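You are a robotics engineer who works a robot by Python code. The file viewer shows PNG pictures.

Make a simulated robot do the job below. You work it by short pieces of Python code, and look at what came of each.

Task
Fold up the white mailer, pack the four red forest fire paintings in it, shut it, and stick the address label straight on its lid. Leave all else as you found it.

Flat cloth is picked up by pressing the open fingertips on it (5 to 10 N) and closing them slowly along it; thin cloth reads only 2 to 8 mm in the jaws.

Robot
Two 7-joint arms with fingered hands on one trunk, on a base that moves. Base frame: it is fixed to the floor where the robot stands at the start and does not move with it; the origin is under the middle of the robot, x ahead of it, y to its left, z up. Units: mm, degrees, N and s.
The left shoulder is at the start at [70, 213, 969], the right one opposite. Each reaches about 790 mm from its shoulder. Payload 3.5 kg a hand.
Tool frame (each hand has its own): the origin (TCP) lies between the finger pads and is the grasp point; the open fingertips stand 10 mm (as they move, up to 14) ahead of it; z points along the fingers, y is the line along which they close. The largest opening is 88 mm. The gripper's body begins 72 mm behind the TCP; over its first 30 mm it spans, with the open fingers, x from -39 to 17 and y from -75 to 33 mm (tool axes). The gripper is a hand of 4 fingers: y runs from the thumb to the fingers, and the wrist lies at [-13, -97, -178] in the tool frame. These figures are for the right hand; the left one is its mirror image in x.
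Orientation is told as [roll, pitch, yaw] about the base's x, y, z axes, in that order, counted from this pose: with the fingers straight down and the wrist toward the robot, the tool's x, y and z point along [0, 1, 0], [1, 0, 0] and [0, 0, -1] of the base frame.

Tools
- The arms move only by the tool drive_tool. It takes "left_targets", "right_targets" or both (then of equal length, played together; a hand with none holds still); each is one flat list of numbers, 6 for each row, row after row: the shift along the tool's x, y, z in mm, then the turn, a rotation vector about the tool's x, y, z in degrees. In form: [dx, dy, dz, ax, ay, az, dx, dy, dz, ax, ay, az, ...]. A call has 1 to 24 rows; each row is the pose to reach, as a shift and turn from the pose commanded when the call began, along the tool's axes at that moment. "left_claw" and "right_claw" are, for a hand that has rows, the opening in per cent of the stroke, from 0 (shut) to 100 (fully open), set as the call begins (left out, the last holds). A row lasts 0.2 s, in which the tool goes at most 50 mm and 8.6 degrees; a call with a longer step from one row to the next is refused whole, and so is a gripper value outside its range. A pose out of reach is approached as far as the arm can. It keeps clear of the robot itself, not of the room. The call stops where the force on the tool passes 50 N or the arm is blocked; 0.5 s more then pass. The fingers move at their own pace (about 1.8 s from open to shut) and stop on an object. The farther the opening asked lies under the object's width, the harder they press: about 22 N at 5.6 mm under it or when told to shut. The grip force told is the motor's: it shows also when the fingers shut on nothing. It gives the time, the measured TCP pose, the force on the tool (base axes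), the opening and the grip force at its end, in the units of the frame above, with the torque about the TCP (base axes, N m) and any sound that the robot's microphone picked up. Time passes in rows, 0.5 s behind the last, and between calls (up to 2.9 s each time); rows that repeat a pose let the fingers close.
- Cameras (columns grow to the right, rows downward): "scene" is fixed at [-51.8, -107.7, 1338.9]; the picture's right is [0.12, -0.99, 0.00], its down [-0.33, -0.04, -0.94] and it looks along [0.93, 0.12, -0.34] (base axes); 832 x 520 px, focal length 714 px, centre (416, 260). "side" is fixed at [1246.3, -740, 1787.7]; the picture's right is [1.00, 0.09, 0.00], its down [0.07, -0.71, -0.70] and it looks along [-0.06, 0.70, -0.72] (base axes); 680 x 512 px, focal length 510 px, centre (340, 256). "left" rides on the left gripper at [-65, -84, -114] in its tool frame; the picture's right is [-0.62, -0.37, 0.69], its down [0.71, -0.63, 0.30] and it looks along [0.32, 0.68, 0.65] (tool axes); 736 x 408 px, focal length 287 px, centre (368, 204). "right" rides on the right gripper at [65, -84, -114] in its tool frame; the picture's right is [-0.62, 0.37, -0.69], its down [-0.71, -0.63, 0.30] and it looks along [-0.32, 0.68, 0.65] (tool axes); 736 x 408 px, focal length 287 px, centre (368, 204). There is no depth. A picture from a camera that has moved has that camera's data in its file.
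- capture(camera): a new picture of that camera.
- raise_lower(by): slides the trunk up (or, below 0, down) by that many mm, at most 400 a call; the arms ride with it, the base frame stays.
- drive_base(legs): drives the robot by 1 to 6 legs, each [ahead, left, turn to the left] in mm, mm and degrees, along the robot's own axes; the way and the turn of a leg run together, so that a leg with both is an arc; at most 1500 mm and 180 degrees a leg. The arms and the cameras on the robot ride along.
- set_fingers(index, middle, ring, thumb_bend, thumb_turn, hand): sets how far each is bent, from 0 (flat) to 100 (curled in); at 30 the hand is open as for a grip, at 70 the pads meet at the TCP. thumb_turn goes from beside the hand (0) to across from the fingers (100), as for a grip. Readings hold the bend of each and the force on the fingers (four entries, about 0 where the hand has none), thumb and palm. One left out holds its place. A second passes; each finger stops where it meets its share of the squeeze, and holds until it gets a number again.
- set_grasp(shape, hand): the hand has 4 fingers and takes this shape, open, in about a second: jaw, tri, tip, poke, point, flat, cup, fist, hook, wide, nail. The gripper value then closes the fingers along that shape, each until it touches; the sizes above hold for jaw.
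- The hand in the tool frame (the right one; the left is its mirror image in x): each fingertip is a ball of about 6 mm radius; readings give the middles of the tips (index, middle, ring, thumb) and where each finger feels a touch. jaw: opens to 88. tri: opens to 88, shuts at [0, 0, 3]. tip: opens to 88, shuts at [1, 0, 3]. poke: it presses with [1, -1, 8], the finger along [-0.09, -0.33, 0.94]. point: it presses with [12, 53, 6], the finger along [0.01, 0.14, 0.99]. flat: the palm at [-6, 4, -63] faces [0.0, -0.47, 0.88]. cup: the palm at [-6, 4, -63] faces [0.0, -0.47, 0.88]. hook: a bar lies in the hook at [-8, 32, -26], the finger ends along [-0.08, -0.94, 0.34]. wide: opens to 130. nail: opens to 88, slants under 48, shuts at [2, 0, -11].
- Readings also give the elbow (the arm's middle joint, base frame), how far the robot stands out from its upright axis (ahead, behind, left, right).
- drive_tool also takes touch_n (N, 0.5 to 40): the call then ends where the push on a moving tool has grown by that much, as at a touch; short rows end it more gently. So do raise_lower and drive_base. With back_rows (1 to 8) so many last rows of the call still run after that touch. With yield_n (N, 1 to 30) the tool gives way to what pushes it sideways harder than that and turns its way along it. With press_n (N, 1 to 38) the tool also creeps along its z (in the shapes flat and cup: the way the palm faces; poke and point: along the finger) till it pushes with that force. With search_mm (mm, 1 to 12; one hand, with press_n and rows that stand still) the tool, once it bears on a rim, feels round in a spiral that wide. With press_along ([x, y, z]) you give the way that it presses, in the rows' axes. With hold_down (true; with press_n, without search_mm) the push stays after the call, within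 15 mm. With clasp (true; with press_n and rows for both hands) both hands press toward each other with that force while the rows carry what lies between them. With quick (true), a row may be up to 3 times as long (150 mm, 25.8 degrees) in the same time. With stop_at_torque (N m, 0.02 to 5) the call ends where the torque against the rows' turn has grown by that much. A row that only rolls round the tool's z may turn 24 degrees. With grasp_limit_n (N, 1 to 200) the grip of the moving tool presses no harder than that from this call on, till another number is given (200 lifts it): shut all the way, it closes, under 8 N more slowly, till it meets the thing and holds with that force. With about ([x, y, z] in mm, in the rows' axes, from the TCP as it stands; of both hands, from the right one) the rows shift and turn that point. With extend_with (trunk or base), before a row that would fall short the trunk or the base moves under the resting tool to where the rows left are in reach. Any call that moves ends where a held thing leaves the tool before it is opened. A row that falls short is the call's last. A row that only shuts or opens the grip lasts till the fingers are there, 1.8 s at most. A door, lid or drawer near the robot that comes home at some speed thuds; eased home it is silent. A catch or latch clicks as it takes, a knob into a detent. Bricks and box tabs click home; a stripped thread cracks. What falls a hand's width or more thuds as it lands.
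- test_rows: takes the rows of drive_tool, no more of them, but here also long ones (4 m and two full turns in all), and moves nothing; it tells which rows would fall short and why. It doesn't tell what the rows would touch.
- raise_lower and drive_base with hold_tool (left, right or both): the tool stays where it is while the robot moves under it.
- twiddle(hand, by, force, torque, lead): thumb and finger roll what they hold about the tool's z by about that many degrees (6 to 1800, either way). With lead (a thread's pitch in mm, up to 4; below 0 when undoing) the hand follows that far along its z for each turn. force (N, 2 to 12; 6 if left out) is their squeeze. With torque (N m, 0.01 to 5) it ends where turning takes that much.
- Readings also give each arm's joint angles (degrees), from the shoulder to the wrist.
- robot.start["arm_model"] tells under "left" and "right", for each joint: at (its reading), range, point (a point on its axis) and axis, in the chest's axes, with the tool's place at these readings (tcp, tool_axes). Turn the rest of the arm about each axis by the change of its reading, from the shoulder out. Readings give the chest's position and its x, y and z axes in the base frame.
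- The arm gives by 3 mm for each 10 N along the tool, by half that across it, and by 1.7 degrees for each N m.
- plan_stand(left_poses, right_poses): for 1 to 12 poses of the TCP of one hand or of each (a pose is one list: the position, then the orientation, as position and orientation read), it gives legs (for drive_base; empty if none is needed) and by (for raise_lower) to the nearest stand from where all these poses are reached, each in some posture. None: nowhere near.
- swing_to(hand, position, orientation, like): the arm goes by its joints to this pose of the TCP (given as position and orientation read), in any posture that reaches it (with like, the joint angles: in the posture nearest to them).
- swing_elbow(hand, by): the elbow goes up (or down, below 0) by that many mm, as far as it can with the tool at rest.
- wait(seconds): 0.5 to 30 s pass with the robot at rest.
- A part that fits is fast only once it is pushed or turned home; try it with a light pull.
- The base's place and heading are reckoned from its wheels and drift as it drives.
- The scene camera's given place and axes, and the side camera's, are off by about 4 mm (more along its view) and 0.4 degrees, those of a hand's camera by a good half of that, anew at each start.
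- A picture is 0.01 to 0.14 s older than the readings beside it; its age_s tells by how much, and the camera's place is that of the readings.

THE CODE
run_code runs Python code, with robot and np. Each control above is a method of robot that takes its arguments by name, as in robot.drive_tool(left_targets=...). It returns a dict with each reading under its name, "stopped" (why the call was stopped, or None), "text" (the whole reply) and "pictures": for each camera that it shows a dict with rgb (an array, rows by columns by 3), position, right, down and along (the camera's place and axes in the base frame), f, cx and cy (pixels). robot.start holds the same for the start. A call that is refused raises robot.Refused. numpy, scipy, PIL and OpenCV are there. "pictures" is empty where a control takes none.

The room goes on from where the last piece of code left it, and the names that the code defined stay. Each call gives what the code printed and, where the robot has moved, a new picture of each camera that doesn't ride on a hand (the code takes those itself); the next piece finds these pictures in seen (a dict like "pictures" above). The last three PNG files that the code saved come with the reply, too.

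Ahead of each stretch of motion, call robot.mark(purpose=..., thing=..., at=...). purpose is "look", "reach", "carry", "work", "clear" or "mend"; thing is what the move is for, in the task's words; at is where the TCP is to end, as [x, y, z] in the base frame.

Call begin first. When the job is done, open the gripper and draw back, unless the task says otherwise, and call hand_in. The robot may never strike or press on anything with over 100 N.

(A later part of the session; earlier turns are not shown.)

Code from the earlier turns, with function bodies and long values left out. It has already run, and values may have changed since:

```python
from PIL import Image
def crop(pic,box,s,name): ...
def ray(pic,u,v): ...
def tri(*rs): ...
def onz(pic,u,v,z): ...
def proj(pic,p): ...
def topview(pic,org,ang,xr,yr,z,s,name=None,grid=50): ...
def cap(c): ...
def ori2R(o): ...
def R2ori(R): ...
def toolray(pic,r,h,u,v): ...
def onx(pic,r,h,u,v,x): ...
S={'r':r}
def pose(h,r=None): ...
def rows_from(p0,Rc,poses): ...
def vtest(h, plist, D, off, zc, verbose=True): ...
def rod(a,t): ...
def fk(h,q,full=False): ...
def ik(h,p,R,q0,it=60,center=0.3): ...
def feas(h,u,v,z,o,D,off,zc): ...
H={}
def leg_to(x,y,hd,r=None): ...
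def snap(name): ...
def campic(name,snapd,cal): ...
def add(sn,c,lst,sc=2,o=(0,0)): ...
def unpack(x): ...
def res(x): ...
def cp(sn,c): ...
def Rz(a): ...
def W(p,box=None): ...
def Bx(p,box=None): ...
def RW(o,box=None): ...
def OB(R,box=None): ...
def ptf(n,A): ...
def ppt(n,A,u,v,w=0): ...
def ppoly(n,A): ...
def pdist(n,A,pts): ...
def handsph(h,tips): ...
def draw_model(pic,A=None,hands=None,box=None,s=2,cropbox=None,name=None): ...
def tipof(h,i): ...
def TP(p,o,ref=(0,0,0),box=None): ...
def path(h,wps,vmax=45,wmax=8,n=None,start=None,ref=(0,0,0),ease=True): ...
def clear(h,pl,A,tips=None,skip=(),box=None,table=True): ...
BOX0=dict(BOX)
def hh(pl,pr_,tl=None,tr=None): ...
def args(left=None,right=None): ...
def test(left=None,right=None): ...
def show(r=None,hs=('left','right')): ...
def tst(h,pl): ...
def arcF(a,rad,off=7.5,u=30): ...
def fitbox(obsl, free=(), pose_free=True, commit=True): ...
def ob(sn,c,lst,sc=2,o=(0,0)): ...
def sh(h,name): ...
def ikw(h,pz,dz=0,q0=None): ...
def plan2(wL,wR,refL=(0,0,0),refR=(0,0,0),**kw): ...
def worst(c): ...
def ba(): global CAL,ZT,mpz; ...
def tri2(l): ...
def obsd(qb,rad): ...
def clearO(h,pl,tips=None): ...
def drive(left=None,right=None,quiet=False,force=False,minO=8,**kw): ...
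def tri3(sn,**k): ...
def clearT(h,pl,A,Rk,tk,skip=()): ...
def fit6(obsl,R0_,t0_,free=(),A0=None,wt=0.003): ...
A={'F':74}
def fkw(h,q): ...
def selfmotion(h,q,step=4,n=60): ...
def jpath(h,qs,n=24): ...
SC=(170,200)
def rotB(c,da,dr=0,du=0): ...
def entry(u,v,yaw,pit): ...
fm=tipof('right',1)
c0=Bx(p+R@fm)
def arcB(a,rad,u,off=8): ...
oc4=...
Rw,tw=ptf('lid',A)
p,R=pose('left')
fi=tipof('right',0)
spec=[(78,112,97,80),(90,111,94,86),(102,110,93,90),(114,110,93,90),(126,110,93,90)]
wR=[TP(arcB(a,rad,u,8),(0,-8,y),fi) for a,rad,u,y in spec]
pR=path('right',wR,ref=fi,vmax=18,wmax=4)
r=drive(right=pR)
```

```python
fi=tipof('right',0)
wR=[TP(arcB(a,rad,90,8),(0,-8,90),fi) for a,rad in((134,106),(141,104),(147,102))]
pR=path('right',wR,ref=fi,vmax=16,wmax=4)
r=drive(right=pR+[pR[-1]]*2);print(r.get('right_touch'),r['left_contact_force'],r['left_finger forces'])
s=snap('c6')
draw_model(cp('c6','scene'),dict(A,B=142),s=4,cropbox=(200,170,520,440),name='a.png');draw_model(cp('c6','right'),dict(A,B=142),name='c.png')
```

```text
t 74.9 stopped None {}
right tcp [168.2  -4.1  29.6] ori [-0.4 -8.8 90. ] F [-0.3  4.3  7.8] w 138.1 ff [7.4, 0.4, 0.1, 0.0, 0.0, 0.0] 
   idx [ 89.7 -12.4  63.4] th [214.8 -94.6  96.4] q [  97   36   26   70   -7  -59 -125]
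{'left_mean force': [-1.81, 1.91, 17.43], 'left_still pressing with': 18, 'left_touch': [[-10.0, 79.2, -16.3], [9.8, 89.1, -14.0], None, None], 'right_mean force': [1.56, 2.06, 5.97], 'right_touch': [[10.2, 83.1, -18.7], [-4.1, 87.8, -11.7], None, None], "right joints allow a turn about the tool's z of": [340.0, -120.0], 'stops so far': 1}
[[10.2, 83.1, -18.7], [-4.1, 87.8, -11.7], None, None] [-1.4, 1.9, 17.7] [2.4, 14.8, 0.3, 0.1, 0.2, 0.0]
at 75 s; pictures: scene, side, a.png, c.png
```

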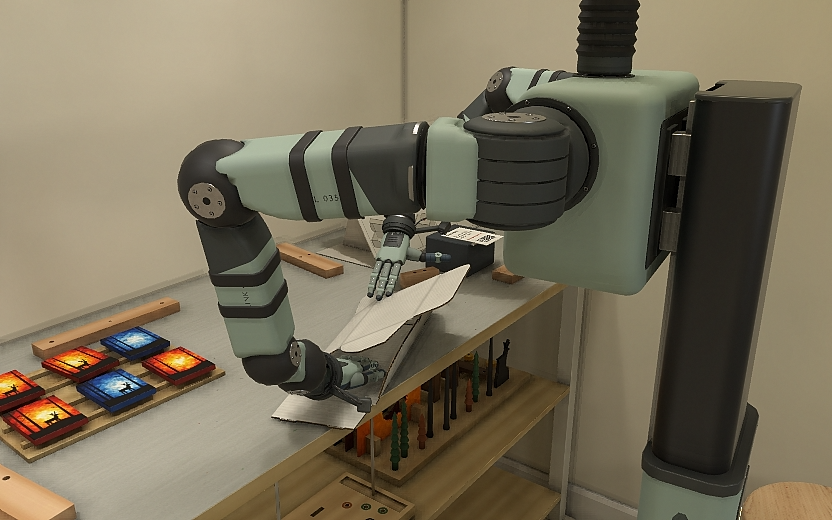

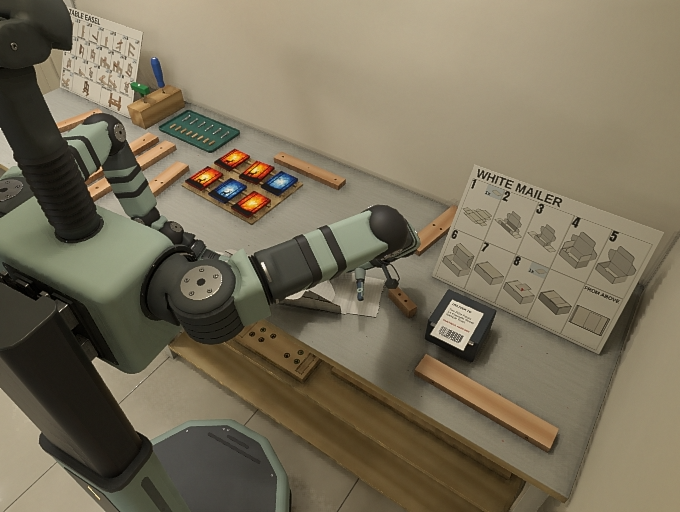

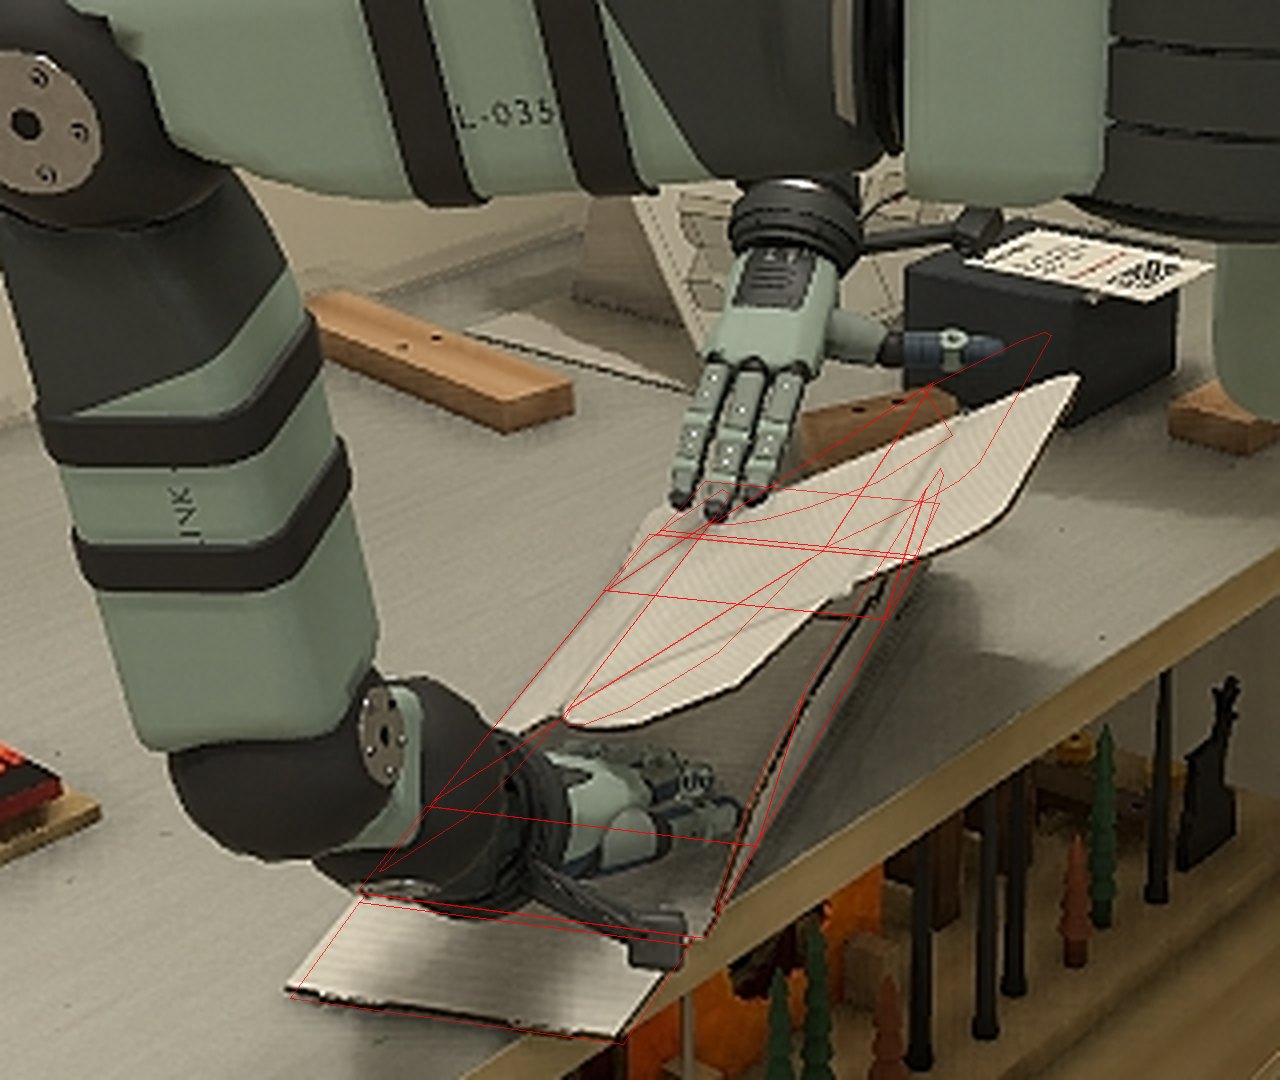

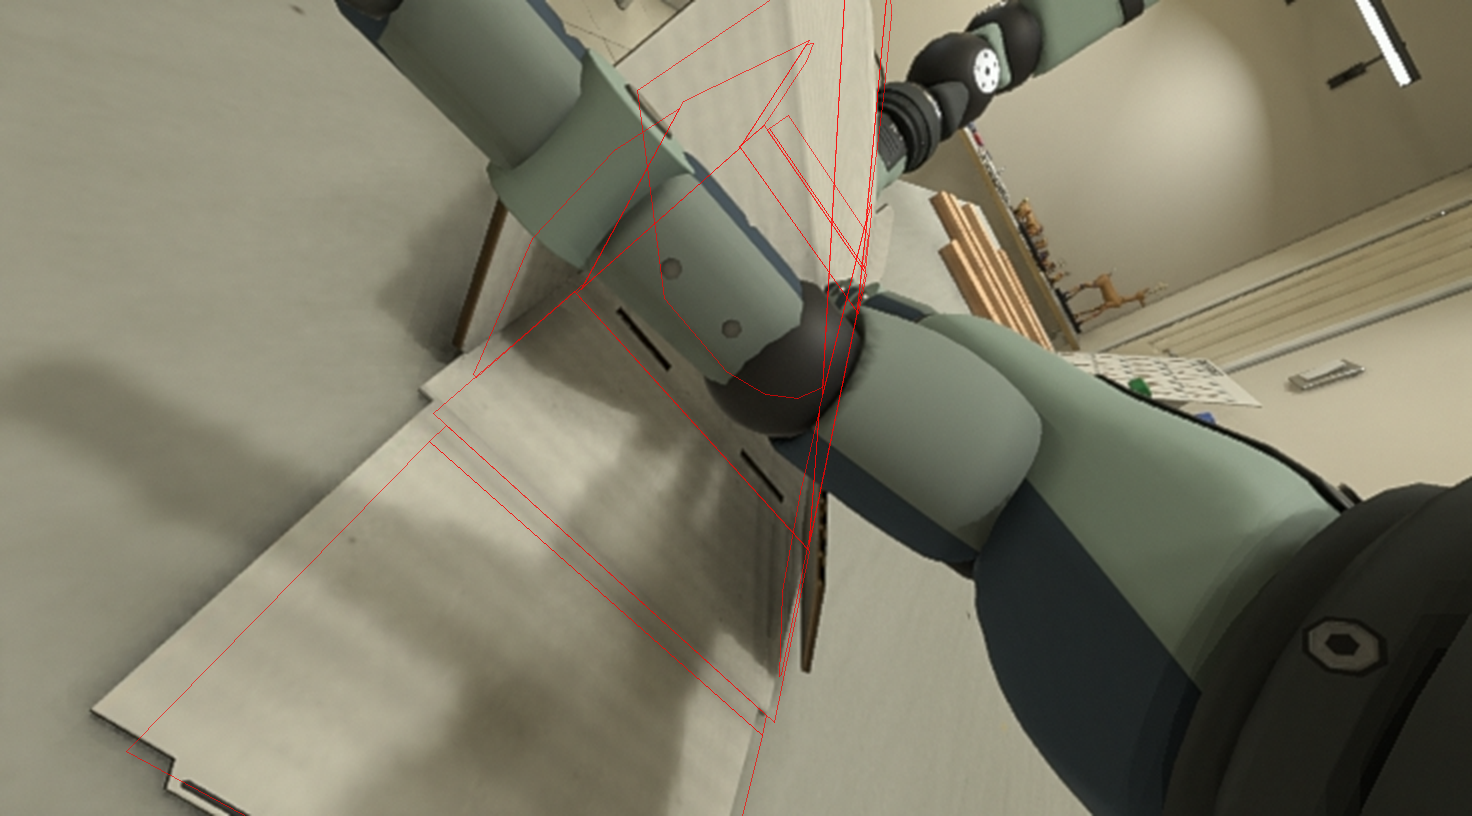

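```python
h=snap('c2_0')
crop(h['scene'],(0,0,832,520),1.6,'a.png')
im=Image.new('RGB',(1472,816*2))
im.paste(Image.fromarray(h['left']['rgb']).resize((1472,816),Image.LANCZOS),(0,0))
im.paste(Image.fromarray(h['right']['rgb']).resize((1472,816),Image.LANCZOS),(0,816))
im.save('b.png')
crop(h['side'],(0,0,680,512),2,'c.png')
print(S['r']['text'])
print([k for k in H])
```

```text
clock: 74.9
left_position: [889.4, 93.6, 764.6]
left_orientation: [0.6, -16.3, -13.3]
left_contact_force: [-1.4, 1.9, 17.7]
left_mean force: [-1.81, 1.91, 17.43]
left_still pressing with: 18
left_torque: [-0.27, -1.43, 0.11]
left_width: 0.1
left_gripper_force: 0.1
left_shape: flat
left_bend: [0.0, 0.0, 0.0, 70.0, 0.0]
left_finger forces: [2.4, 14.8, 0.3, 0.1, 0.2, 0.0]
left_fingertips: [[-9.8, 80.8, -21.6], [8.8, 90.1, -17.3], [28.1, 81.6, -20.8], [-34.0, 48.2, -38.7]]
left_touch: [[-10.0, 79.2, -16.3], [9.8, 89.1, -14.0], -, -]
left_joint angles: [90.5, 19.8, 10.8, 103.1, -42.1, 4.4, -103.2]
left_elbow: [657.0, 176.4, 1172.4]
right_position: [1197.9, 56.8, 829.8]
right_orientation: [-0.4, -8.8, 170.7]
right_contact_force: [0.4, 4.3, 7.8]
right_mean force: [1.56, 2.06, 5.97]
right_torque: [-0.08, 0.52, -0.3]
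right_width: 138.1
right_gripper_force: 3.7
right_shape: fingers
right_bend: [0.0, 0.0, 4.0, 5.0, 6.0]
right_finger forces: [7.4, 0.4, 0.1, 0.0, 0.0, 0.0]
right_fingertips: [[8.1, 82.8, -21.5], [-7.1, 89.9, -15.2], [-27.3, 77.6, -15.4], [90.0, -35.8, -73.8]]
right_touch: [[10.2, 83.1, -18.7], [-4.1, 87.8, -11.7], -, -]
right_joint angles: [97.4, 35.5, 26.0, 70.0, -6.9, -59.2, -125.2]
right_elbow: [1254.8, -152.3, 1201.4]
right joints allow a turn about the tool's z of: [340.0, -120.0]
trunk travel left (down, up): [-759.0, 81.0]
robot x, y, heading: [775.2, -269.0, 64.0]
stands out: [579.0, 265.0, 373.0, 447.0]
chest position: [779.6, -270.2, 1195.5]
chest axes: [[0.4396, 0.8982, -0.0022], [-0.8982, 0.4396, -0.0003], [0.0007, 0.0021, 1.0]]
stops so far: 1
['mid', 's1', 's2', 'a1', 'a2', 'a3', 'a4', 'a5', 'a6', 'b1', 'b2', 'b3', 'b4', 'b5', 'b6', 'b7', 'b8', 'b9', 'c1', 'c2', 'c3', 'c4', 'c5', 'c6', 'c2_0']
at 75 s; pictures: a.png, b.png, c.png
```

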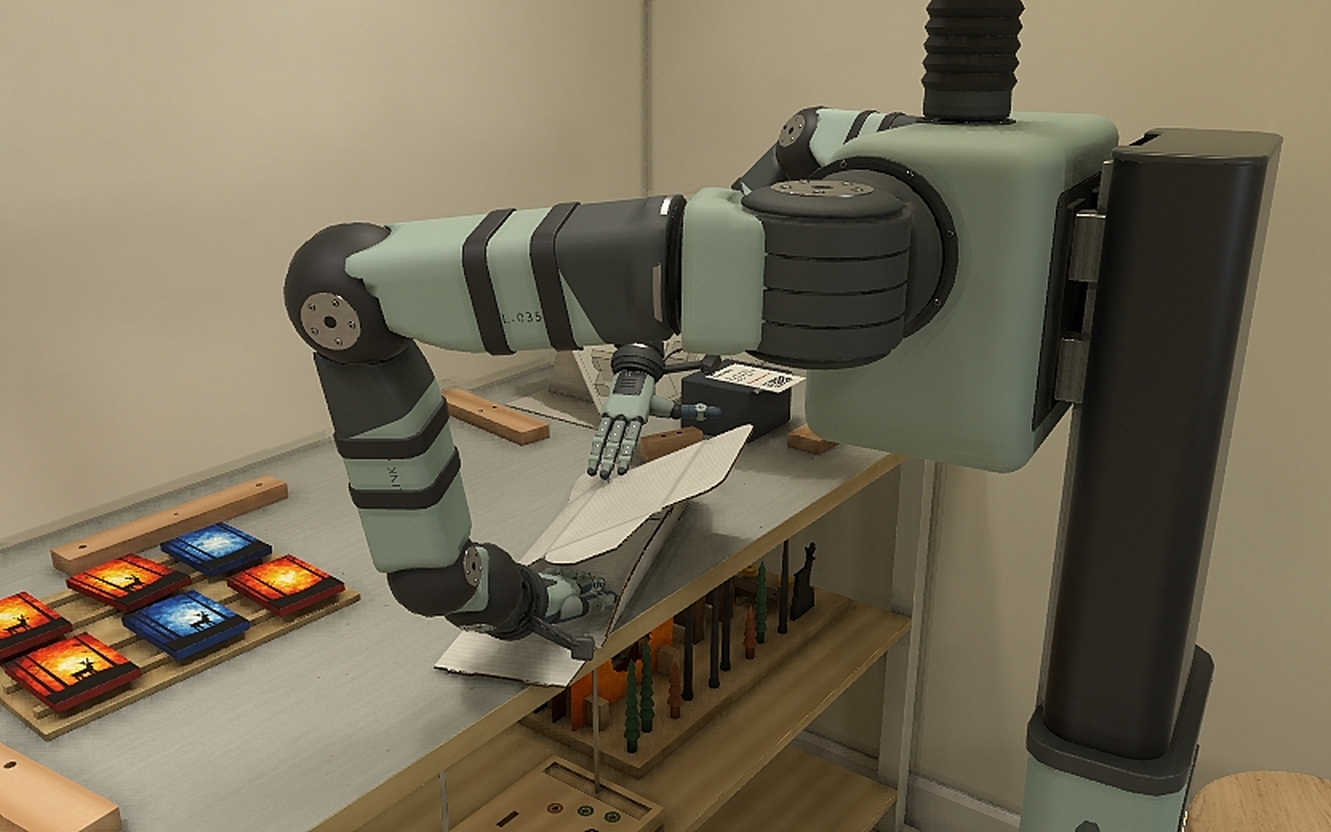

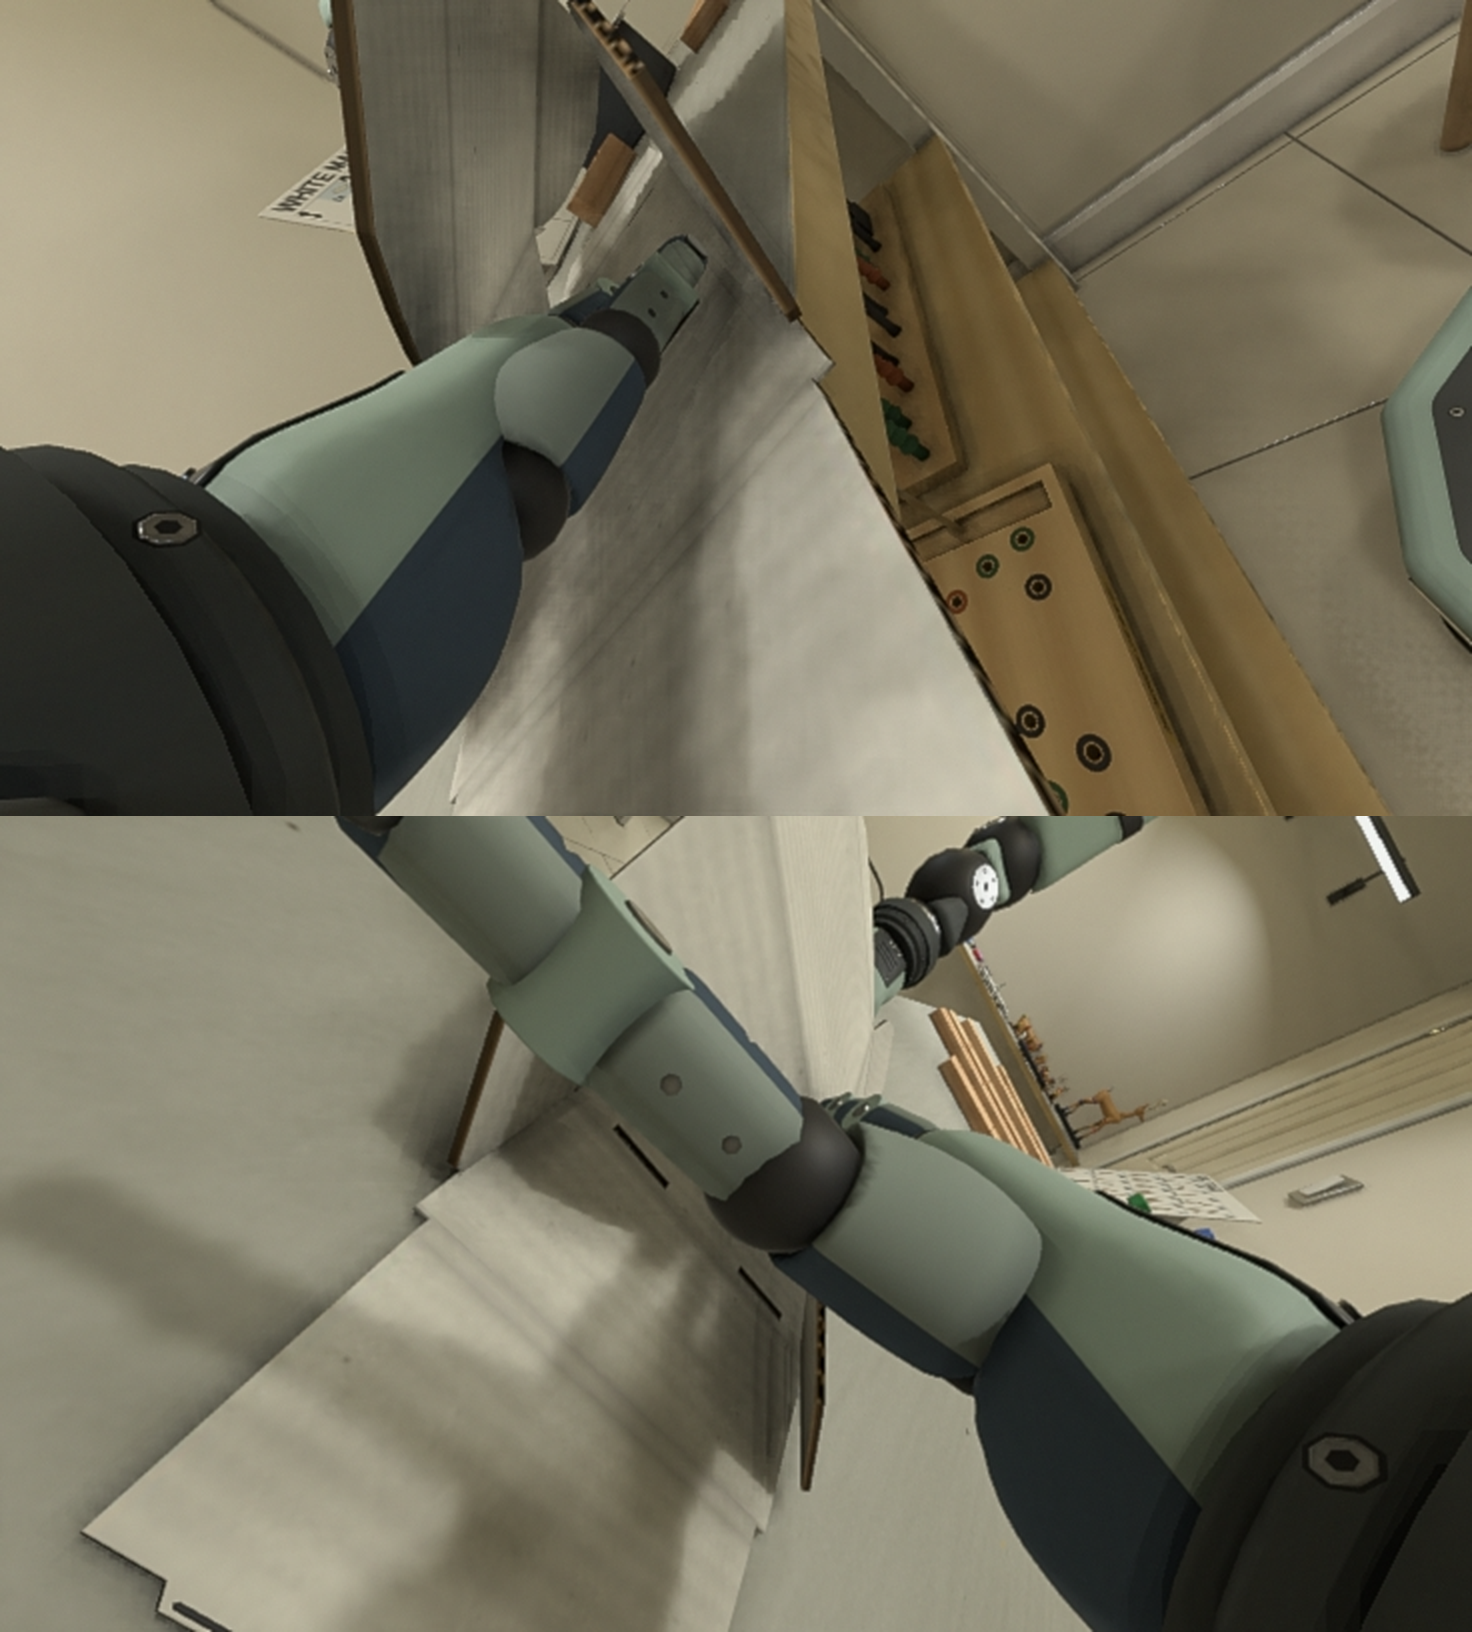

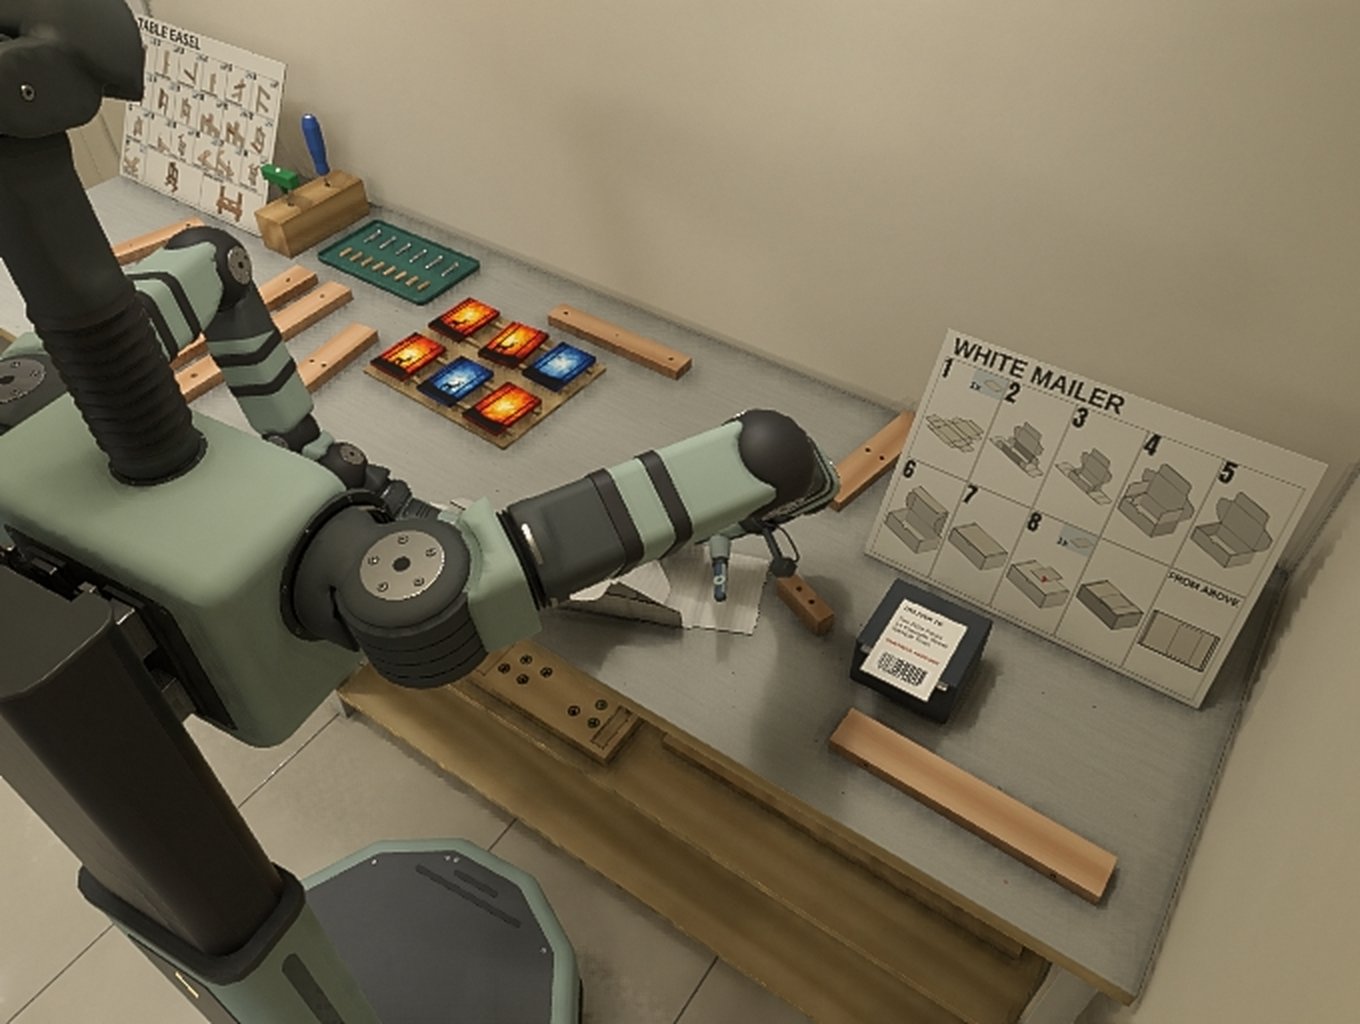

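```python
show()
fi=tipof('right',0)
A1=dict(A,B=73,F=70)
def earpt(n,A,e,L,h,off=0):
    s=1 if n[-1]=='r' else -1; t=1 if n[1]=='B' else -1
    return ppt(n,dict(A,**{n:e}),s*(105+L),t*(67+h),-off)
wps=[TP(arcB(a,105,u,8),(0,-9,90),fi) for a,u in((125,92),(105,96),(85,104))]+[TP(arcB(66,85,128,10),(0,-9,90),fi),TP(earpt('eBr',A1,0,44,32,22),(0,-9,90),fi)]
pl=path('right',wps,ref=fi,vmax=22)
print(len(pl),tst('right',pl),min(clearO('right',pl)))
print([Bx(p+R@fi).round() for p,R in pl])
print(clear('right',pl[-6:],A1))
print(ikw('right',pl[-1],q0=S['r']['right_joint angles']))
print('block in box',Bx(W([236.6,90.8,0],BOX0)))
```

```text
t 74.9 stopped None {}
left tcp [-142.2  -17.8  -35.6] ori [  0.6 -16.3 -94. ] F [-1.7  1.6 17.7] w 0.1 ff [2.4, 14.8, 0.3, 0.1, 0.2, 0.0] 
   idx [-71.5 -32.8   7.7] th [-109.1  -54.6   14.7] q [  90   20   11  103  -42    4 -103]
right tcp [168.2  -4.1  29.6] ori [-0.4 -8.8 90. ] F [-0.3  4.3  7.8] w 138.1 ff [7.4, 0.4, 0.1, 0.0, 0.0, 0.0] 
   idx [ 89.7 -12.4  63.4] th [214.8 -94.6  96.4] q [  97   36   26   70   -7  -59 -125]
{'left_mean force': [-1.81, 1.91, 17.43], 'left_still pressing with': 18, 'left_touch': [[-10.0, 79.2, -16.3], [9.8, 89.1, -14.0], None, None], 'right_mean force': [1.56, 2.06, 5.97], 'right_touch': [[10.2, 83.1, -18.7], [-4.1, 87.8, -11.7], None, None], "right joints allow a turn about the tool's z of": [340.0, -120.0], 'stops so far': 1}
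12 right hand would fall short: row 7, 8, 9, 10, 11, 12 (row 7: the arm is stretched; short by 9.0 mm and 0.0 degrees; no clear posture reaches the last pose from here; it does with the base 100.0 mm ahead and 0.0 to the left and the (-9, 'ring0', 'sheet2')
[array([90., -6., 73.]), array([91.,  7., 87.]), array([93., 23., 97.]), array([ 95.,  41., 104.]), array([ 98.,  61., 105.]), array([102.,  80., 105.]), array([110.,  95., 100.]), array([121., 107.,  86.]), array([131., 111.,  70.]), array([138., 110.,  54.]), array([146., 103.,  36.]), array([149.,  97.,  25.])]
[(-1, 'idxT', 'wr'), (18, 'idxT', 'wr'), (18, 'idxT', 'eBr'), (17, 'idx', 'eBr'), (16, 'idx', 'eBr'), (12, 'ringT', 'table')]
(array([  60,    7,   48,    2,    0, -109, -128]), 206, 0)
block in box [306.8 -18.    0. ]
at 75 s; pictures: scene, side
```

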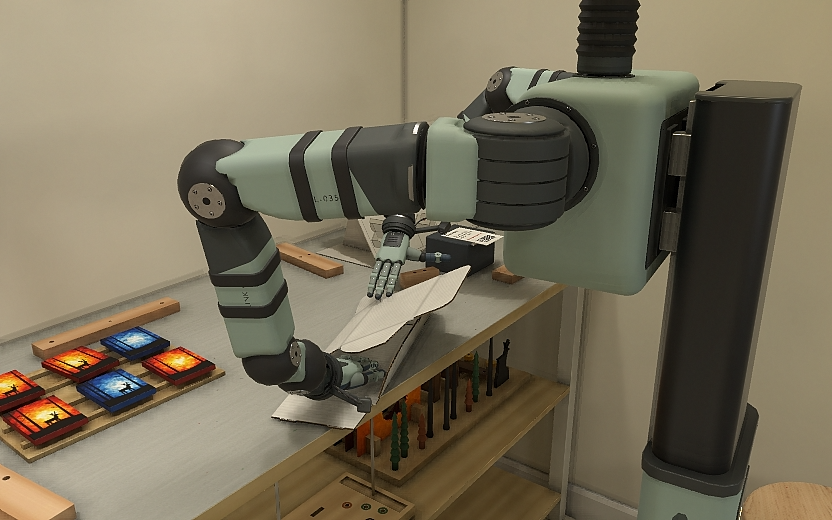

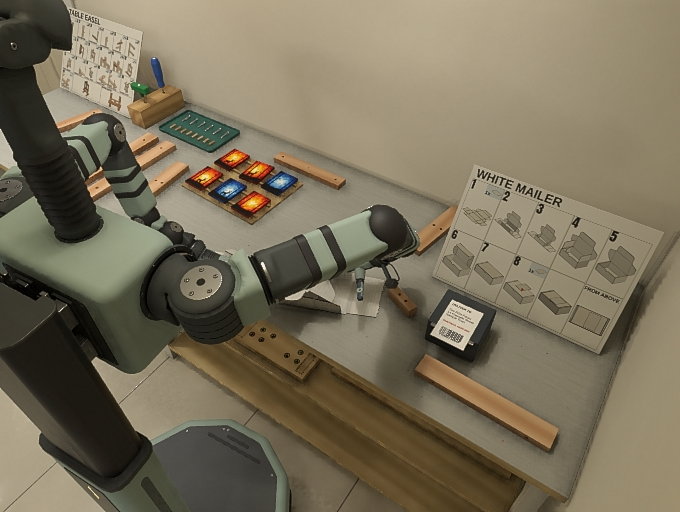

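```python
am=robot.start['arm_model']['left']
print({k:(v if k!='joints' else [j['range'] for j in v]) for k,v in am.items()} if isinstance(am,dict) else am)
for yw,pt in((70,-9),(65,-5),(72,0)):
    wps=[TP(arcB(a,105,u,8),(0,p_,y),fi) for a,u,y,p_ in((125,92,88,-9),(105,95,80,(pt-9)/2),(85,98,yw+2,pt),(68,104,yw,pt))]+[TP((160,100,88),(0,pt,yw),fi),TP((195,70,85),(0,pt,yw+3),fi)]
    pl=path('right',wps,ref=fi,vmax=24)
    print(len(pl),tst('right',pl),min(clearO('right',pl)))
    As=[]
    for p,R in pl:
        q=Bx(p+R@fi);a=np.degrees(np.arctan2(q[2],q[1]-67))+4.4
        As.append(dict(A1,B=max(73,a) if q[0]<110 else 73))
    print(clear('right',pl,As,skip=('idxT',)))
```

```text
{'at': [169.81, -20.05, -46.32, 112.34, -51.22, -27.44, 3.81], 'range': [[-66.0, 170.0], [-23.0, 147.0], [-147.0, 147.0], [2.0, 144.0], [-84.0, 84.0], [-115.0, 115.0], [-172.0, 172.0]], 'point': [[67.9, 145.4, 0.3], [67.9, 212.8, 0.3], [82.4, 182.5, 82.2], [137.2, 131.3, 276.8], [284.0, 297.8, 250.3], [349.3, 295.5, 219.3], [382.5, 295.6, 175.5]], 'axis': [[0.0, -1.0, 0.0], [-0.9846, 0.0, 0.1747], [-0.1641, 0.3428, -0.9249], [-0.6707, 0.6488, 0.3595], [0.4267, -0.0589, 0.9025], [-0.0528, -0.9978, -0.0402], [-0.6046, -0.0001, 0.7965]], 'slides': [False, False, False, False, False, False, False], 'tcp': [446.8, 283.0, 41.8], 'tool_axes': [[-0.0001, 1.0, 0.0], [1.0, 0.0001, 0.0035], [0.0035, 0.0, -1.0]]}
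12 every row is in reach (48, 'ring0', 'sheet2')
[(4, 'idx', 'lid'), (4, 'idx', 'lid'), (4, 'idx', 'wr'), (4, 'idx', 'wr'), (3, 'idx', 'wr'), (3, 'idx', 'wr'), (14, 'idx', 'wr'), (23, 'idx', 'wr'), (30, 'idx', 'eBr'), (32, 'midT', 'eBr'), (30, 'midT', 'eBr'), (32, 'midT', 'eBr')]
12 every row is in reach (64, 'ring0', 'sheet2')
[(4, 'idx', 'lid'), (4, 'idx', 'lid'), (4, 'idx', 'wr'), (3, 'idx', 'wr'), (2, 'idx', 'wr'), (2, 'idx', 'wr'), (12, 'idx', 'wr'), (22, 'idx', 'wr'), (30, 'idx', 'eBr'), (32, 'midT', 'eBr'), (31, 'midT', 'eBr'), (32, 'midT', 'eBr')]
12 every row is in reach (44, 'ring0', 'sheet2')
[(4, 'idx', 'lid'), (4, 'idx', 'lid'), (4, 'idx', 'wr'), (4, 'idx', 'wr'), (3, 'idx', 'wr'), (3, 'idx', 'wr'), (13, 'idx', 'wr'), (23, 'idx', 'wr'), (31, 'idx', 'eBr'), (31, 'midT', 'eBr'), (29, 'midT', 'eBr'), (31, 'midT', 'eBr')]
at 75 s; pictures: scene, side
```

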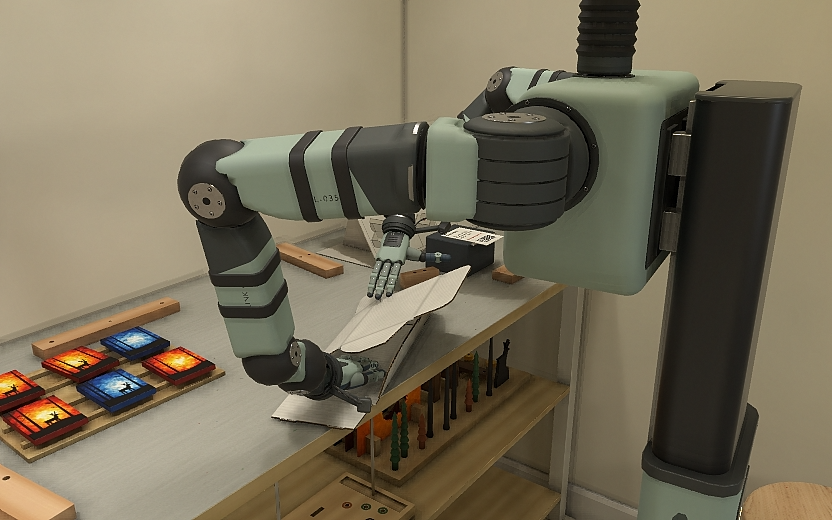

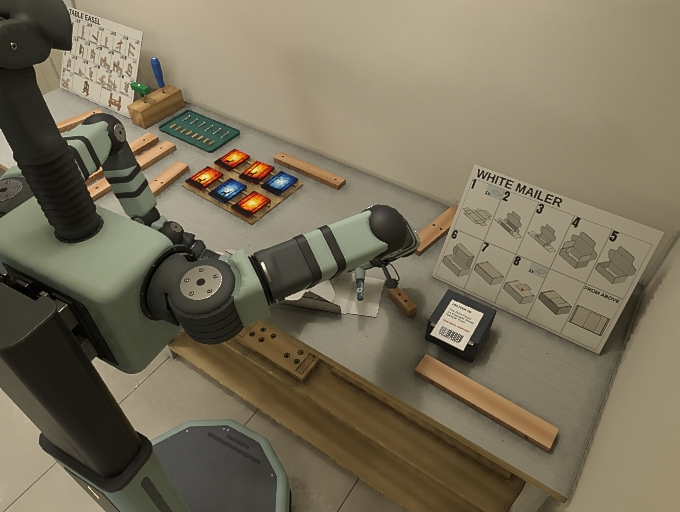

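```python
yw,pt=70,-7
wps=[TP(arcB(a,105,u,8),(0,p_,y),fi) for a,u,y,p_ in((125,92,88,-9),(105,95,80,-8),(85,98,yw+2,pt),(68,104,yw,pt))]+[TP((160,102,90),(0,pt,yw),fi),TP((190,65,88),(0,pt,74),fi),TP((165,5,82),(0,-6,80),fi)]
pl=path('right',wps,ref=fi,vmax=24)
print(len(pl),worst(clear('right',pl[7:],A1)))
robot.mark(purpose='clear',thing='back wall of the white mailer',at=pl[-1][0].tolist())
drive(right=pl)
h=snap('d1');show(hs=('left',))
SC
draw_model(cp('d1','scene'),A1,s=4,cropbox=(250,170,530,440),name='a.png')
a=draw_model(cp('d1','left'),A1,s=2);b=draw_model(cp('d1','right'),A1,s=2)
def two(a,b,name):
    im=Image.new('RGB',(max(a.width,b.width),a.height+b.height));im.paste(a,(0,0));im.paste(b,(0,a.height));im.save(name)
two(a,b,'b.png')
```

```text
15 (0, (23, 'idxT', 'wr'), [23, 28, 30, 31, 31, 37, 38, 43])
t 78.7 stopped None {}
right tcp [246.3  -2.2  49.4] ori [ 0.  -5.1 80. ] F [ 0.4 -0.4 -0.4] w 135.7 ff [0.0, 0.1, 0.0, 0.0, 0.0, 0.0] 
   idx [171.    2.1  72.9] th [273.3 -98.7 119.2] q [ 100   40   21   64  -12  -62 -117]
{'left_still pressing with': 18, 'left_touch': [[-10.0, 80.7, -16.8], [9.1, 88.2, -13.5], [28.2, 81.1, -16.0], None], "right joints allow a turn about the tool's z of": [230.0, -130.0], 'stops so far': 1}
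t 78.7 stopped None {}
left tcp [-141.3  -17.9  -35.8] ori [  0.6 -16.3 -94. ] F [-3.4  1.8 16.8] w 80.5 ff [2.1, 15.3, 0.5, 0.1, 0.1, 0.0] 
   idx [-70.6 -32.8   7.5] th [-108.2  -54.6   14.5] q [  90   20   11  103  -42    4 -103]
{'left_still pressing with': 18, 'left_touch': [[-10.0, 80.7, -16.8], [9.1, 88.2, -13.5], [28.2, 81.1, -16.0], None], "right joints allow a turn about the tool's z of": [230.0, -130.0], 'stops so far': 1}
at 79 s; pictures: scene, side, a.png, b.png
```

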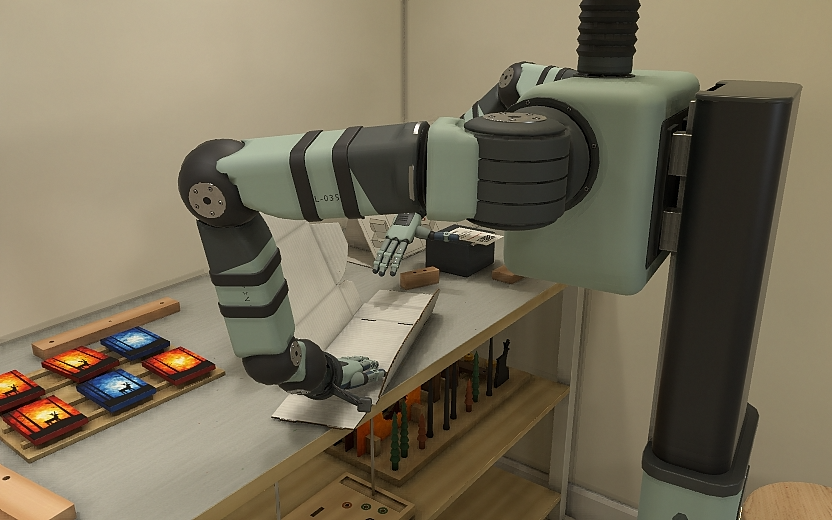

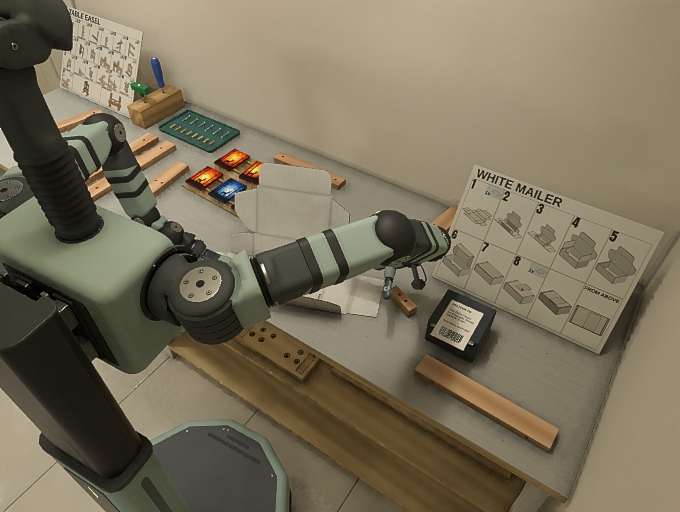

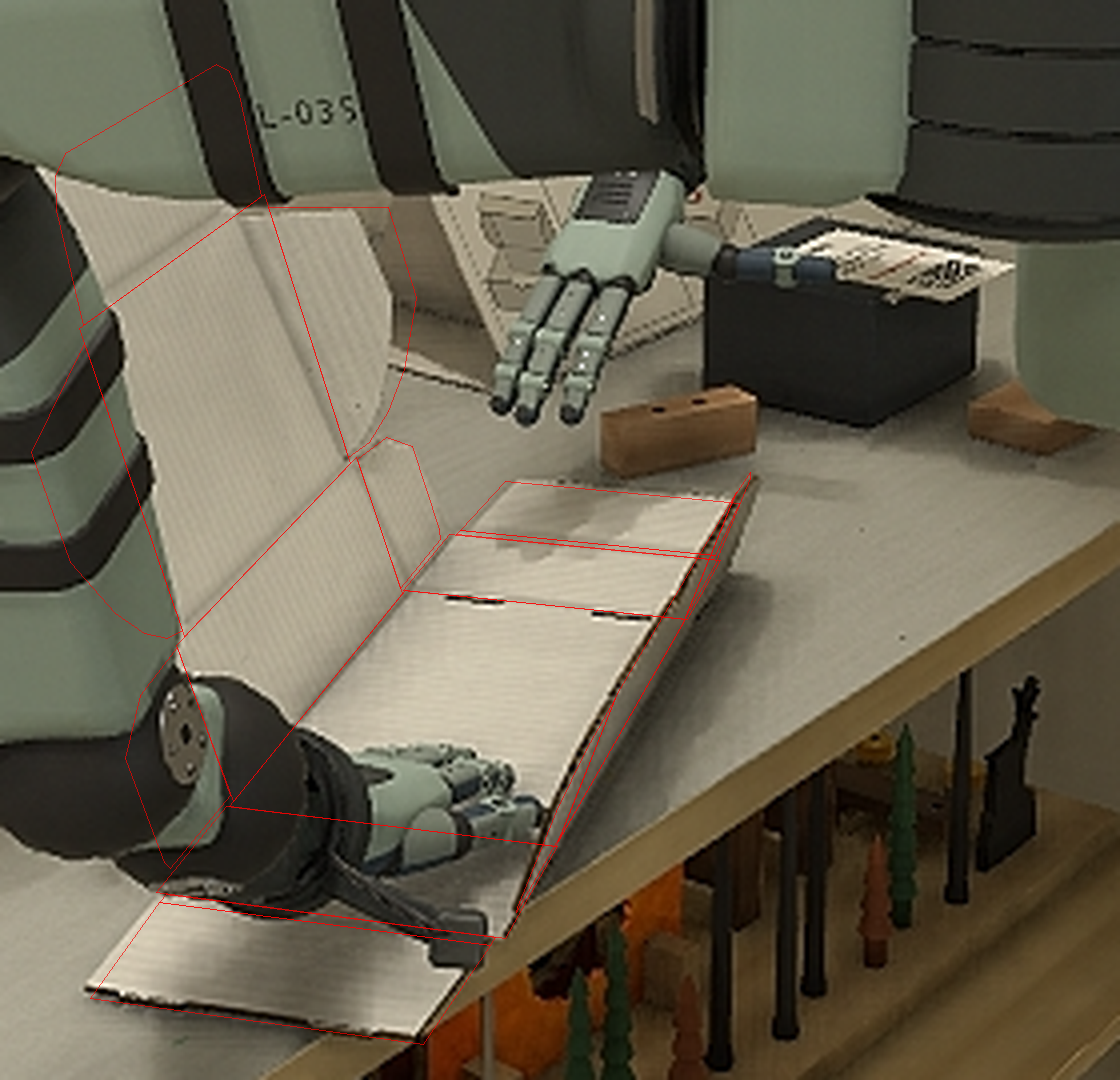

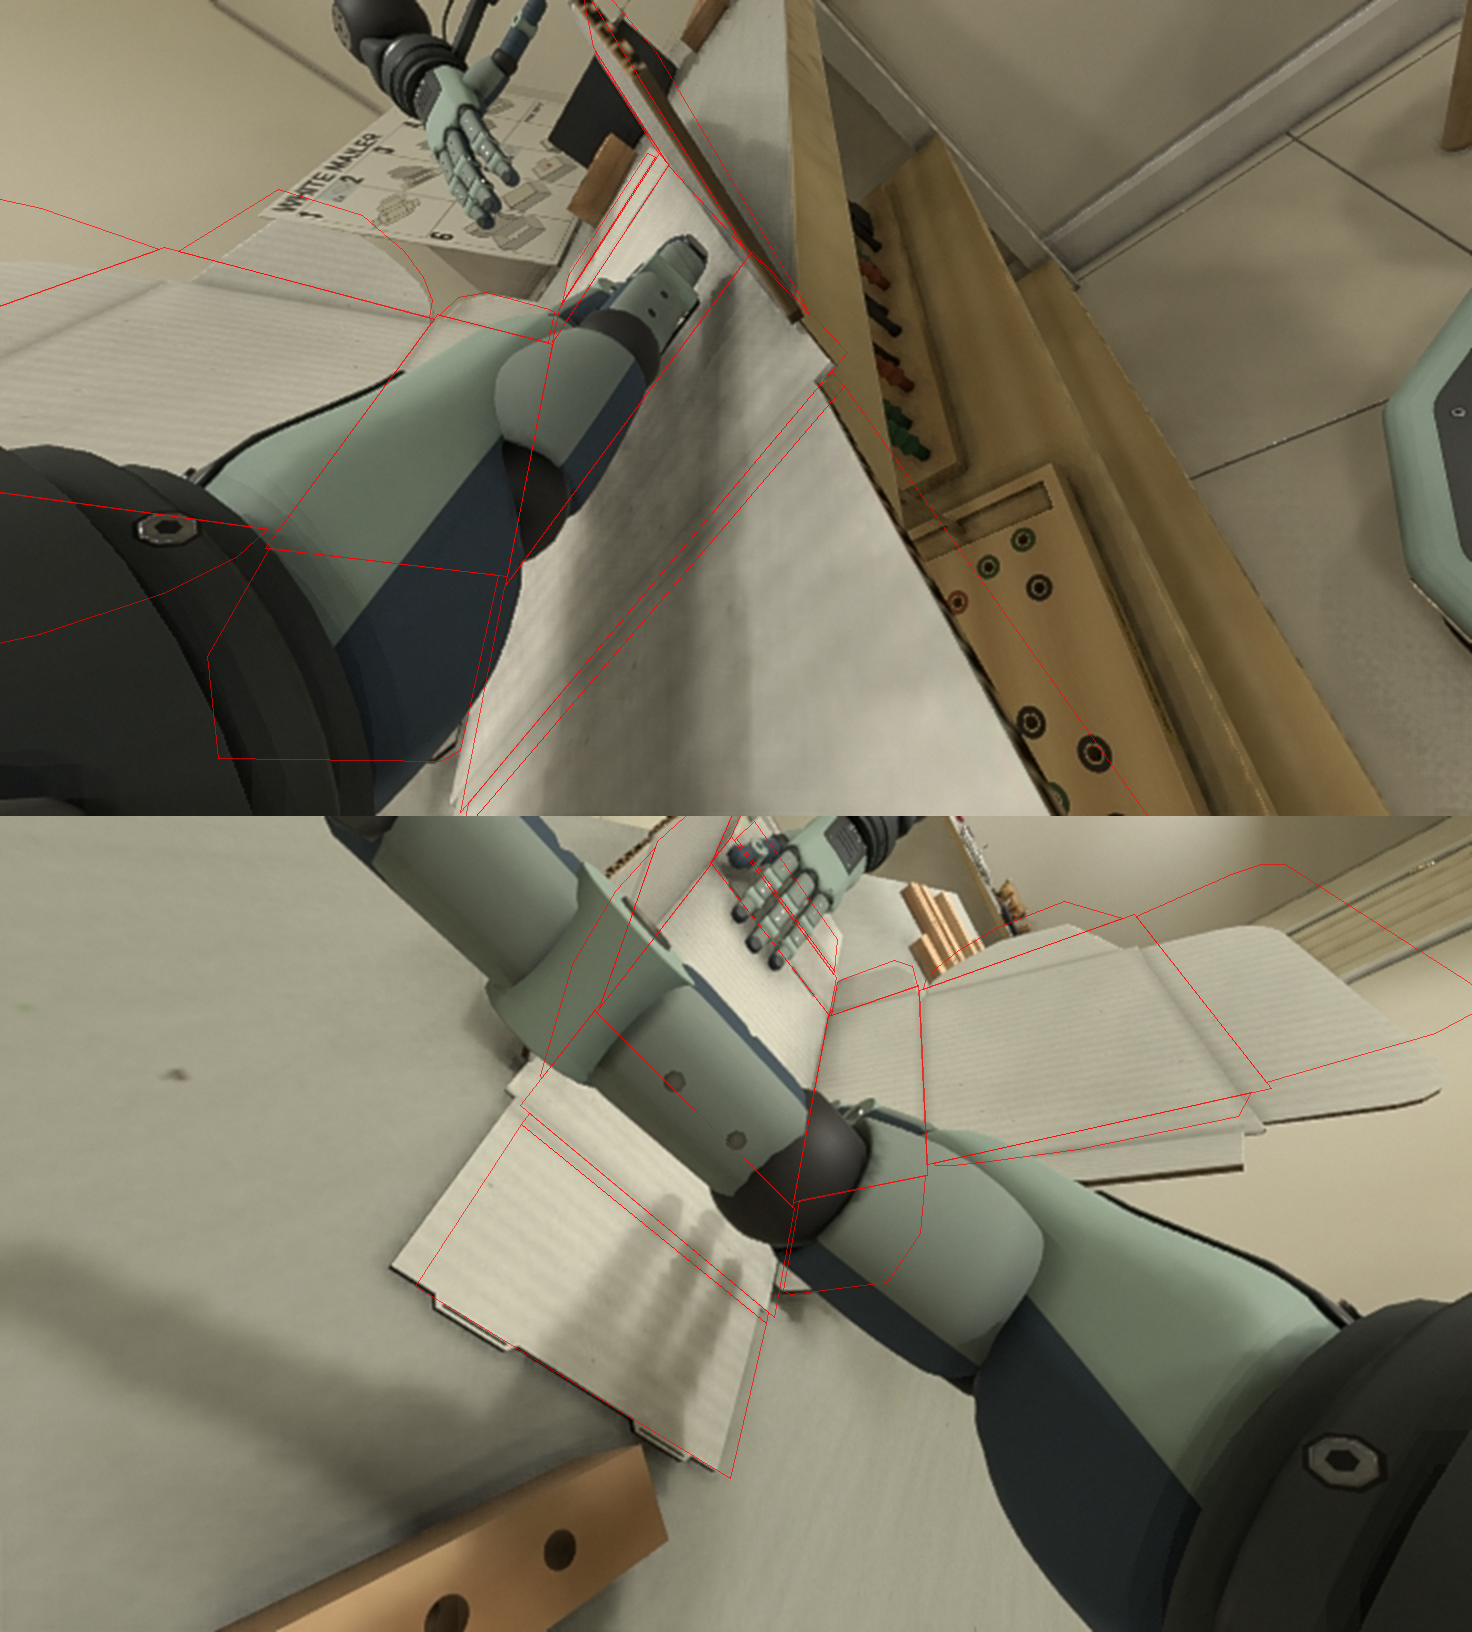

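```python
A.update(B=73,F=70,lid=-5,tuck=0)
o=ob('d1','scene',[('il',-252.5,61,85,989),('il',-252.5,-61,418,1037),('ir',252.5,61,505,483),('lid',97,136,346,458),('lid',97,266,232,212),('wr',158,238,356,211),('wr',158,194,393,297)],4,(250,170))
o+=ob('d1','right',[('ir',252.5,-61,392,450),('ir',252.5,61,718,654),('or',179,-68,507,272),('lid',-97,266,1142,130),('lid',97,266,1262,309),('lid',-97,136,925,176),('wl',-158,238,1068,109),('eBl',-168,118,912,150)],2)
o+=ob('d1','left',[('ol',-179,-68,835,364),('il',-185,-64,818,383),('lid',97,266,170,282),('lid',97,136,432,322),('eFl',-168,-118,640,72),('eFl',-168,-74,790,305)],2)
fitbox(o,free=('B','lid','F','wr','wl'))
draw_model(cp('d1','scene'),A,s=4,cropbox=(250,170,530,440),name='a.png')
two(draw_model(cp('d1','left'),A,s=2),draw_model(cp('d1','right'),A,s=2),'b.png')
```

```text
box in BOX0 [-58.6   7.5   0. ] 17.56 {'B': np.float64(68.0), 'lid': np.float64(-0.6), 'F': np.float64(70.6), 'wr': np.float64(26.3), 'wl': np.float64(2.0)} res [-0.5  0.7 -1.4  1.3  3.9 -0.8  1.2  1.7  1.3 -2.   0.  -0.1 -0.   0.   0.4  0.7 -0.3  2.2  1.1  1.4 -3.5  1.2  0.8  1.1 -2.1  3.5 -0.6 -0.  -7.6
  0.6  1.  -1.2  7.6  7.1  2.1 -3.   2.8 -0.7  0.   0.   1.8  6. ]
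at 79 s; pictures: a.png, b.png
```

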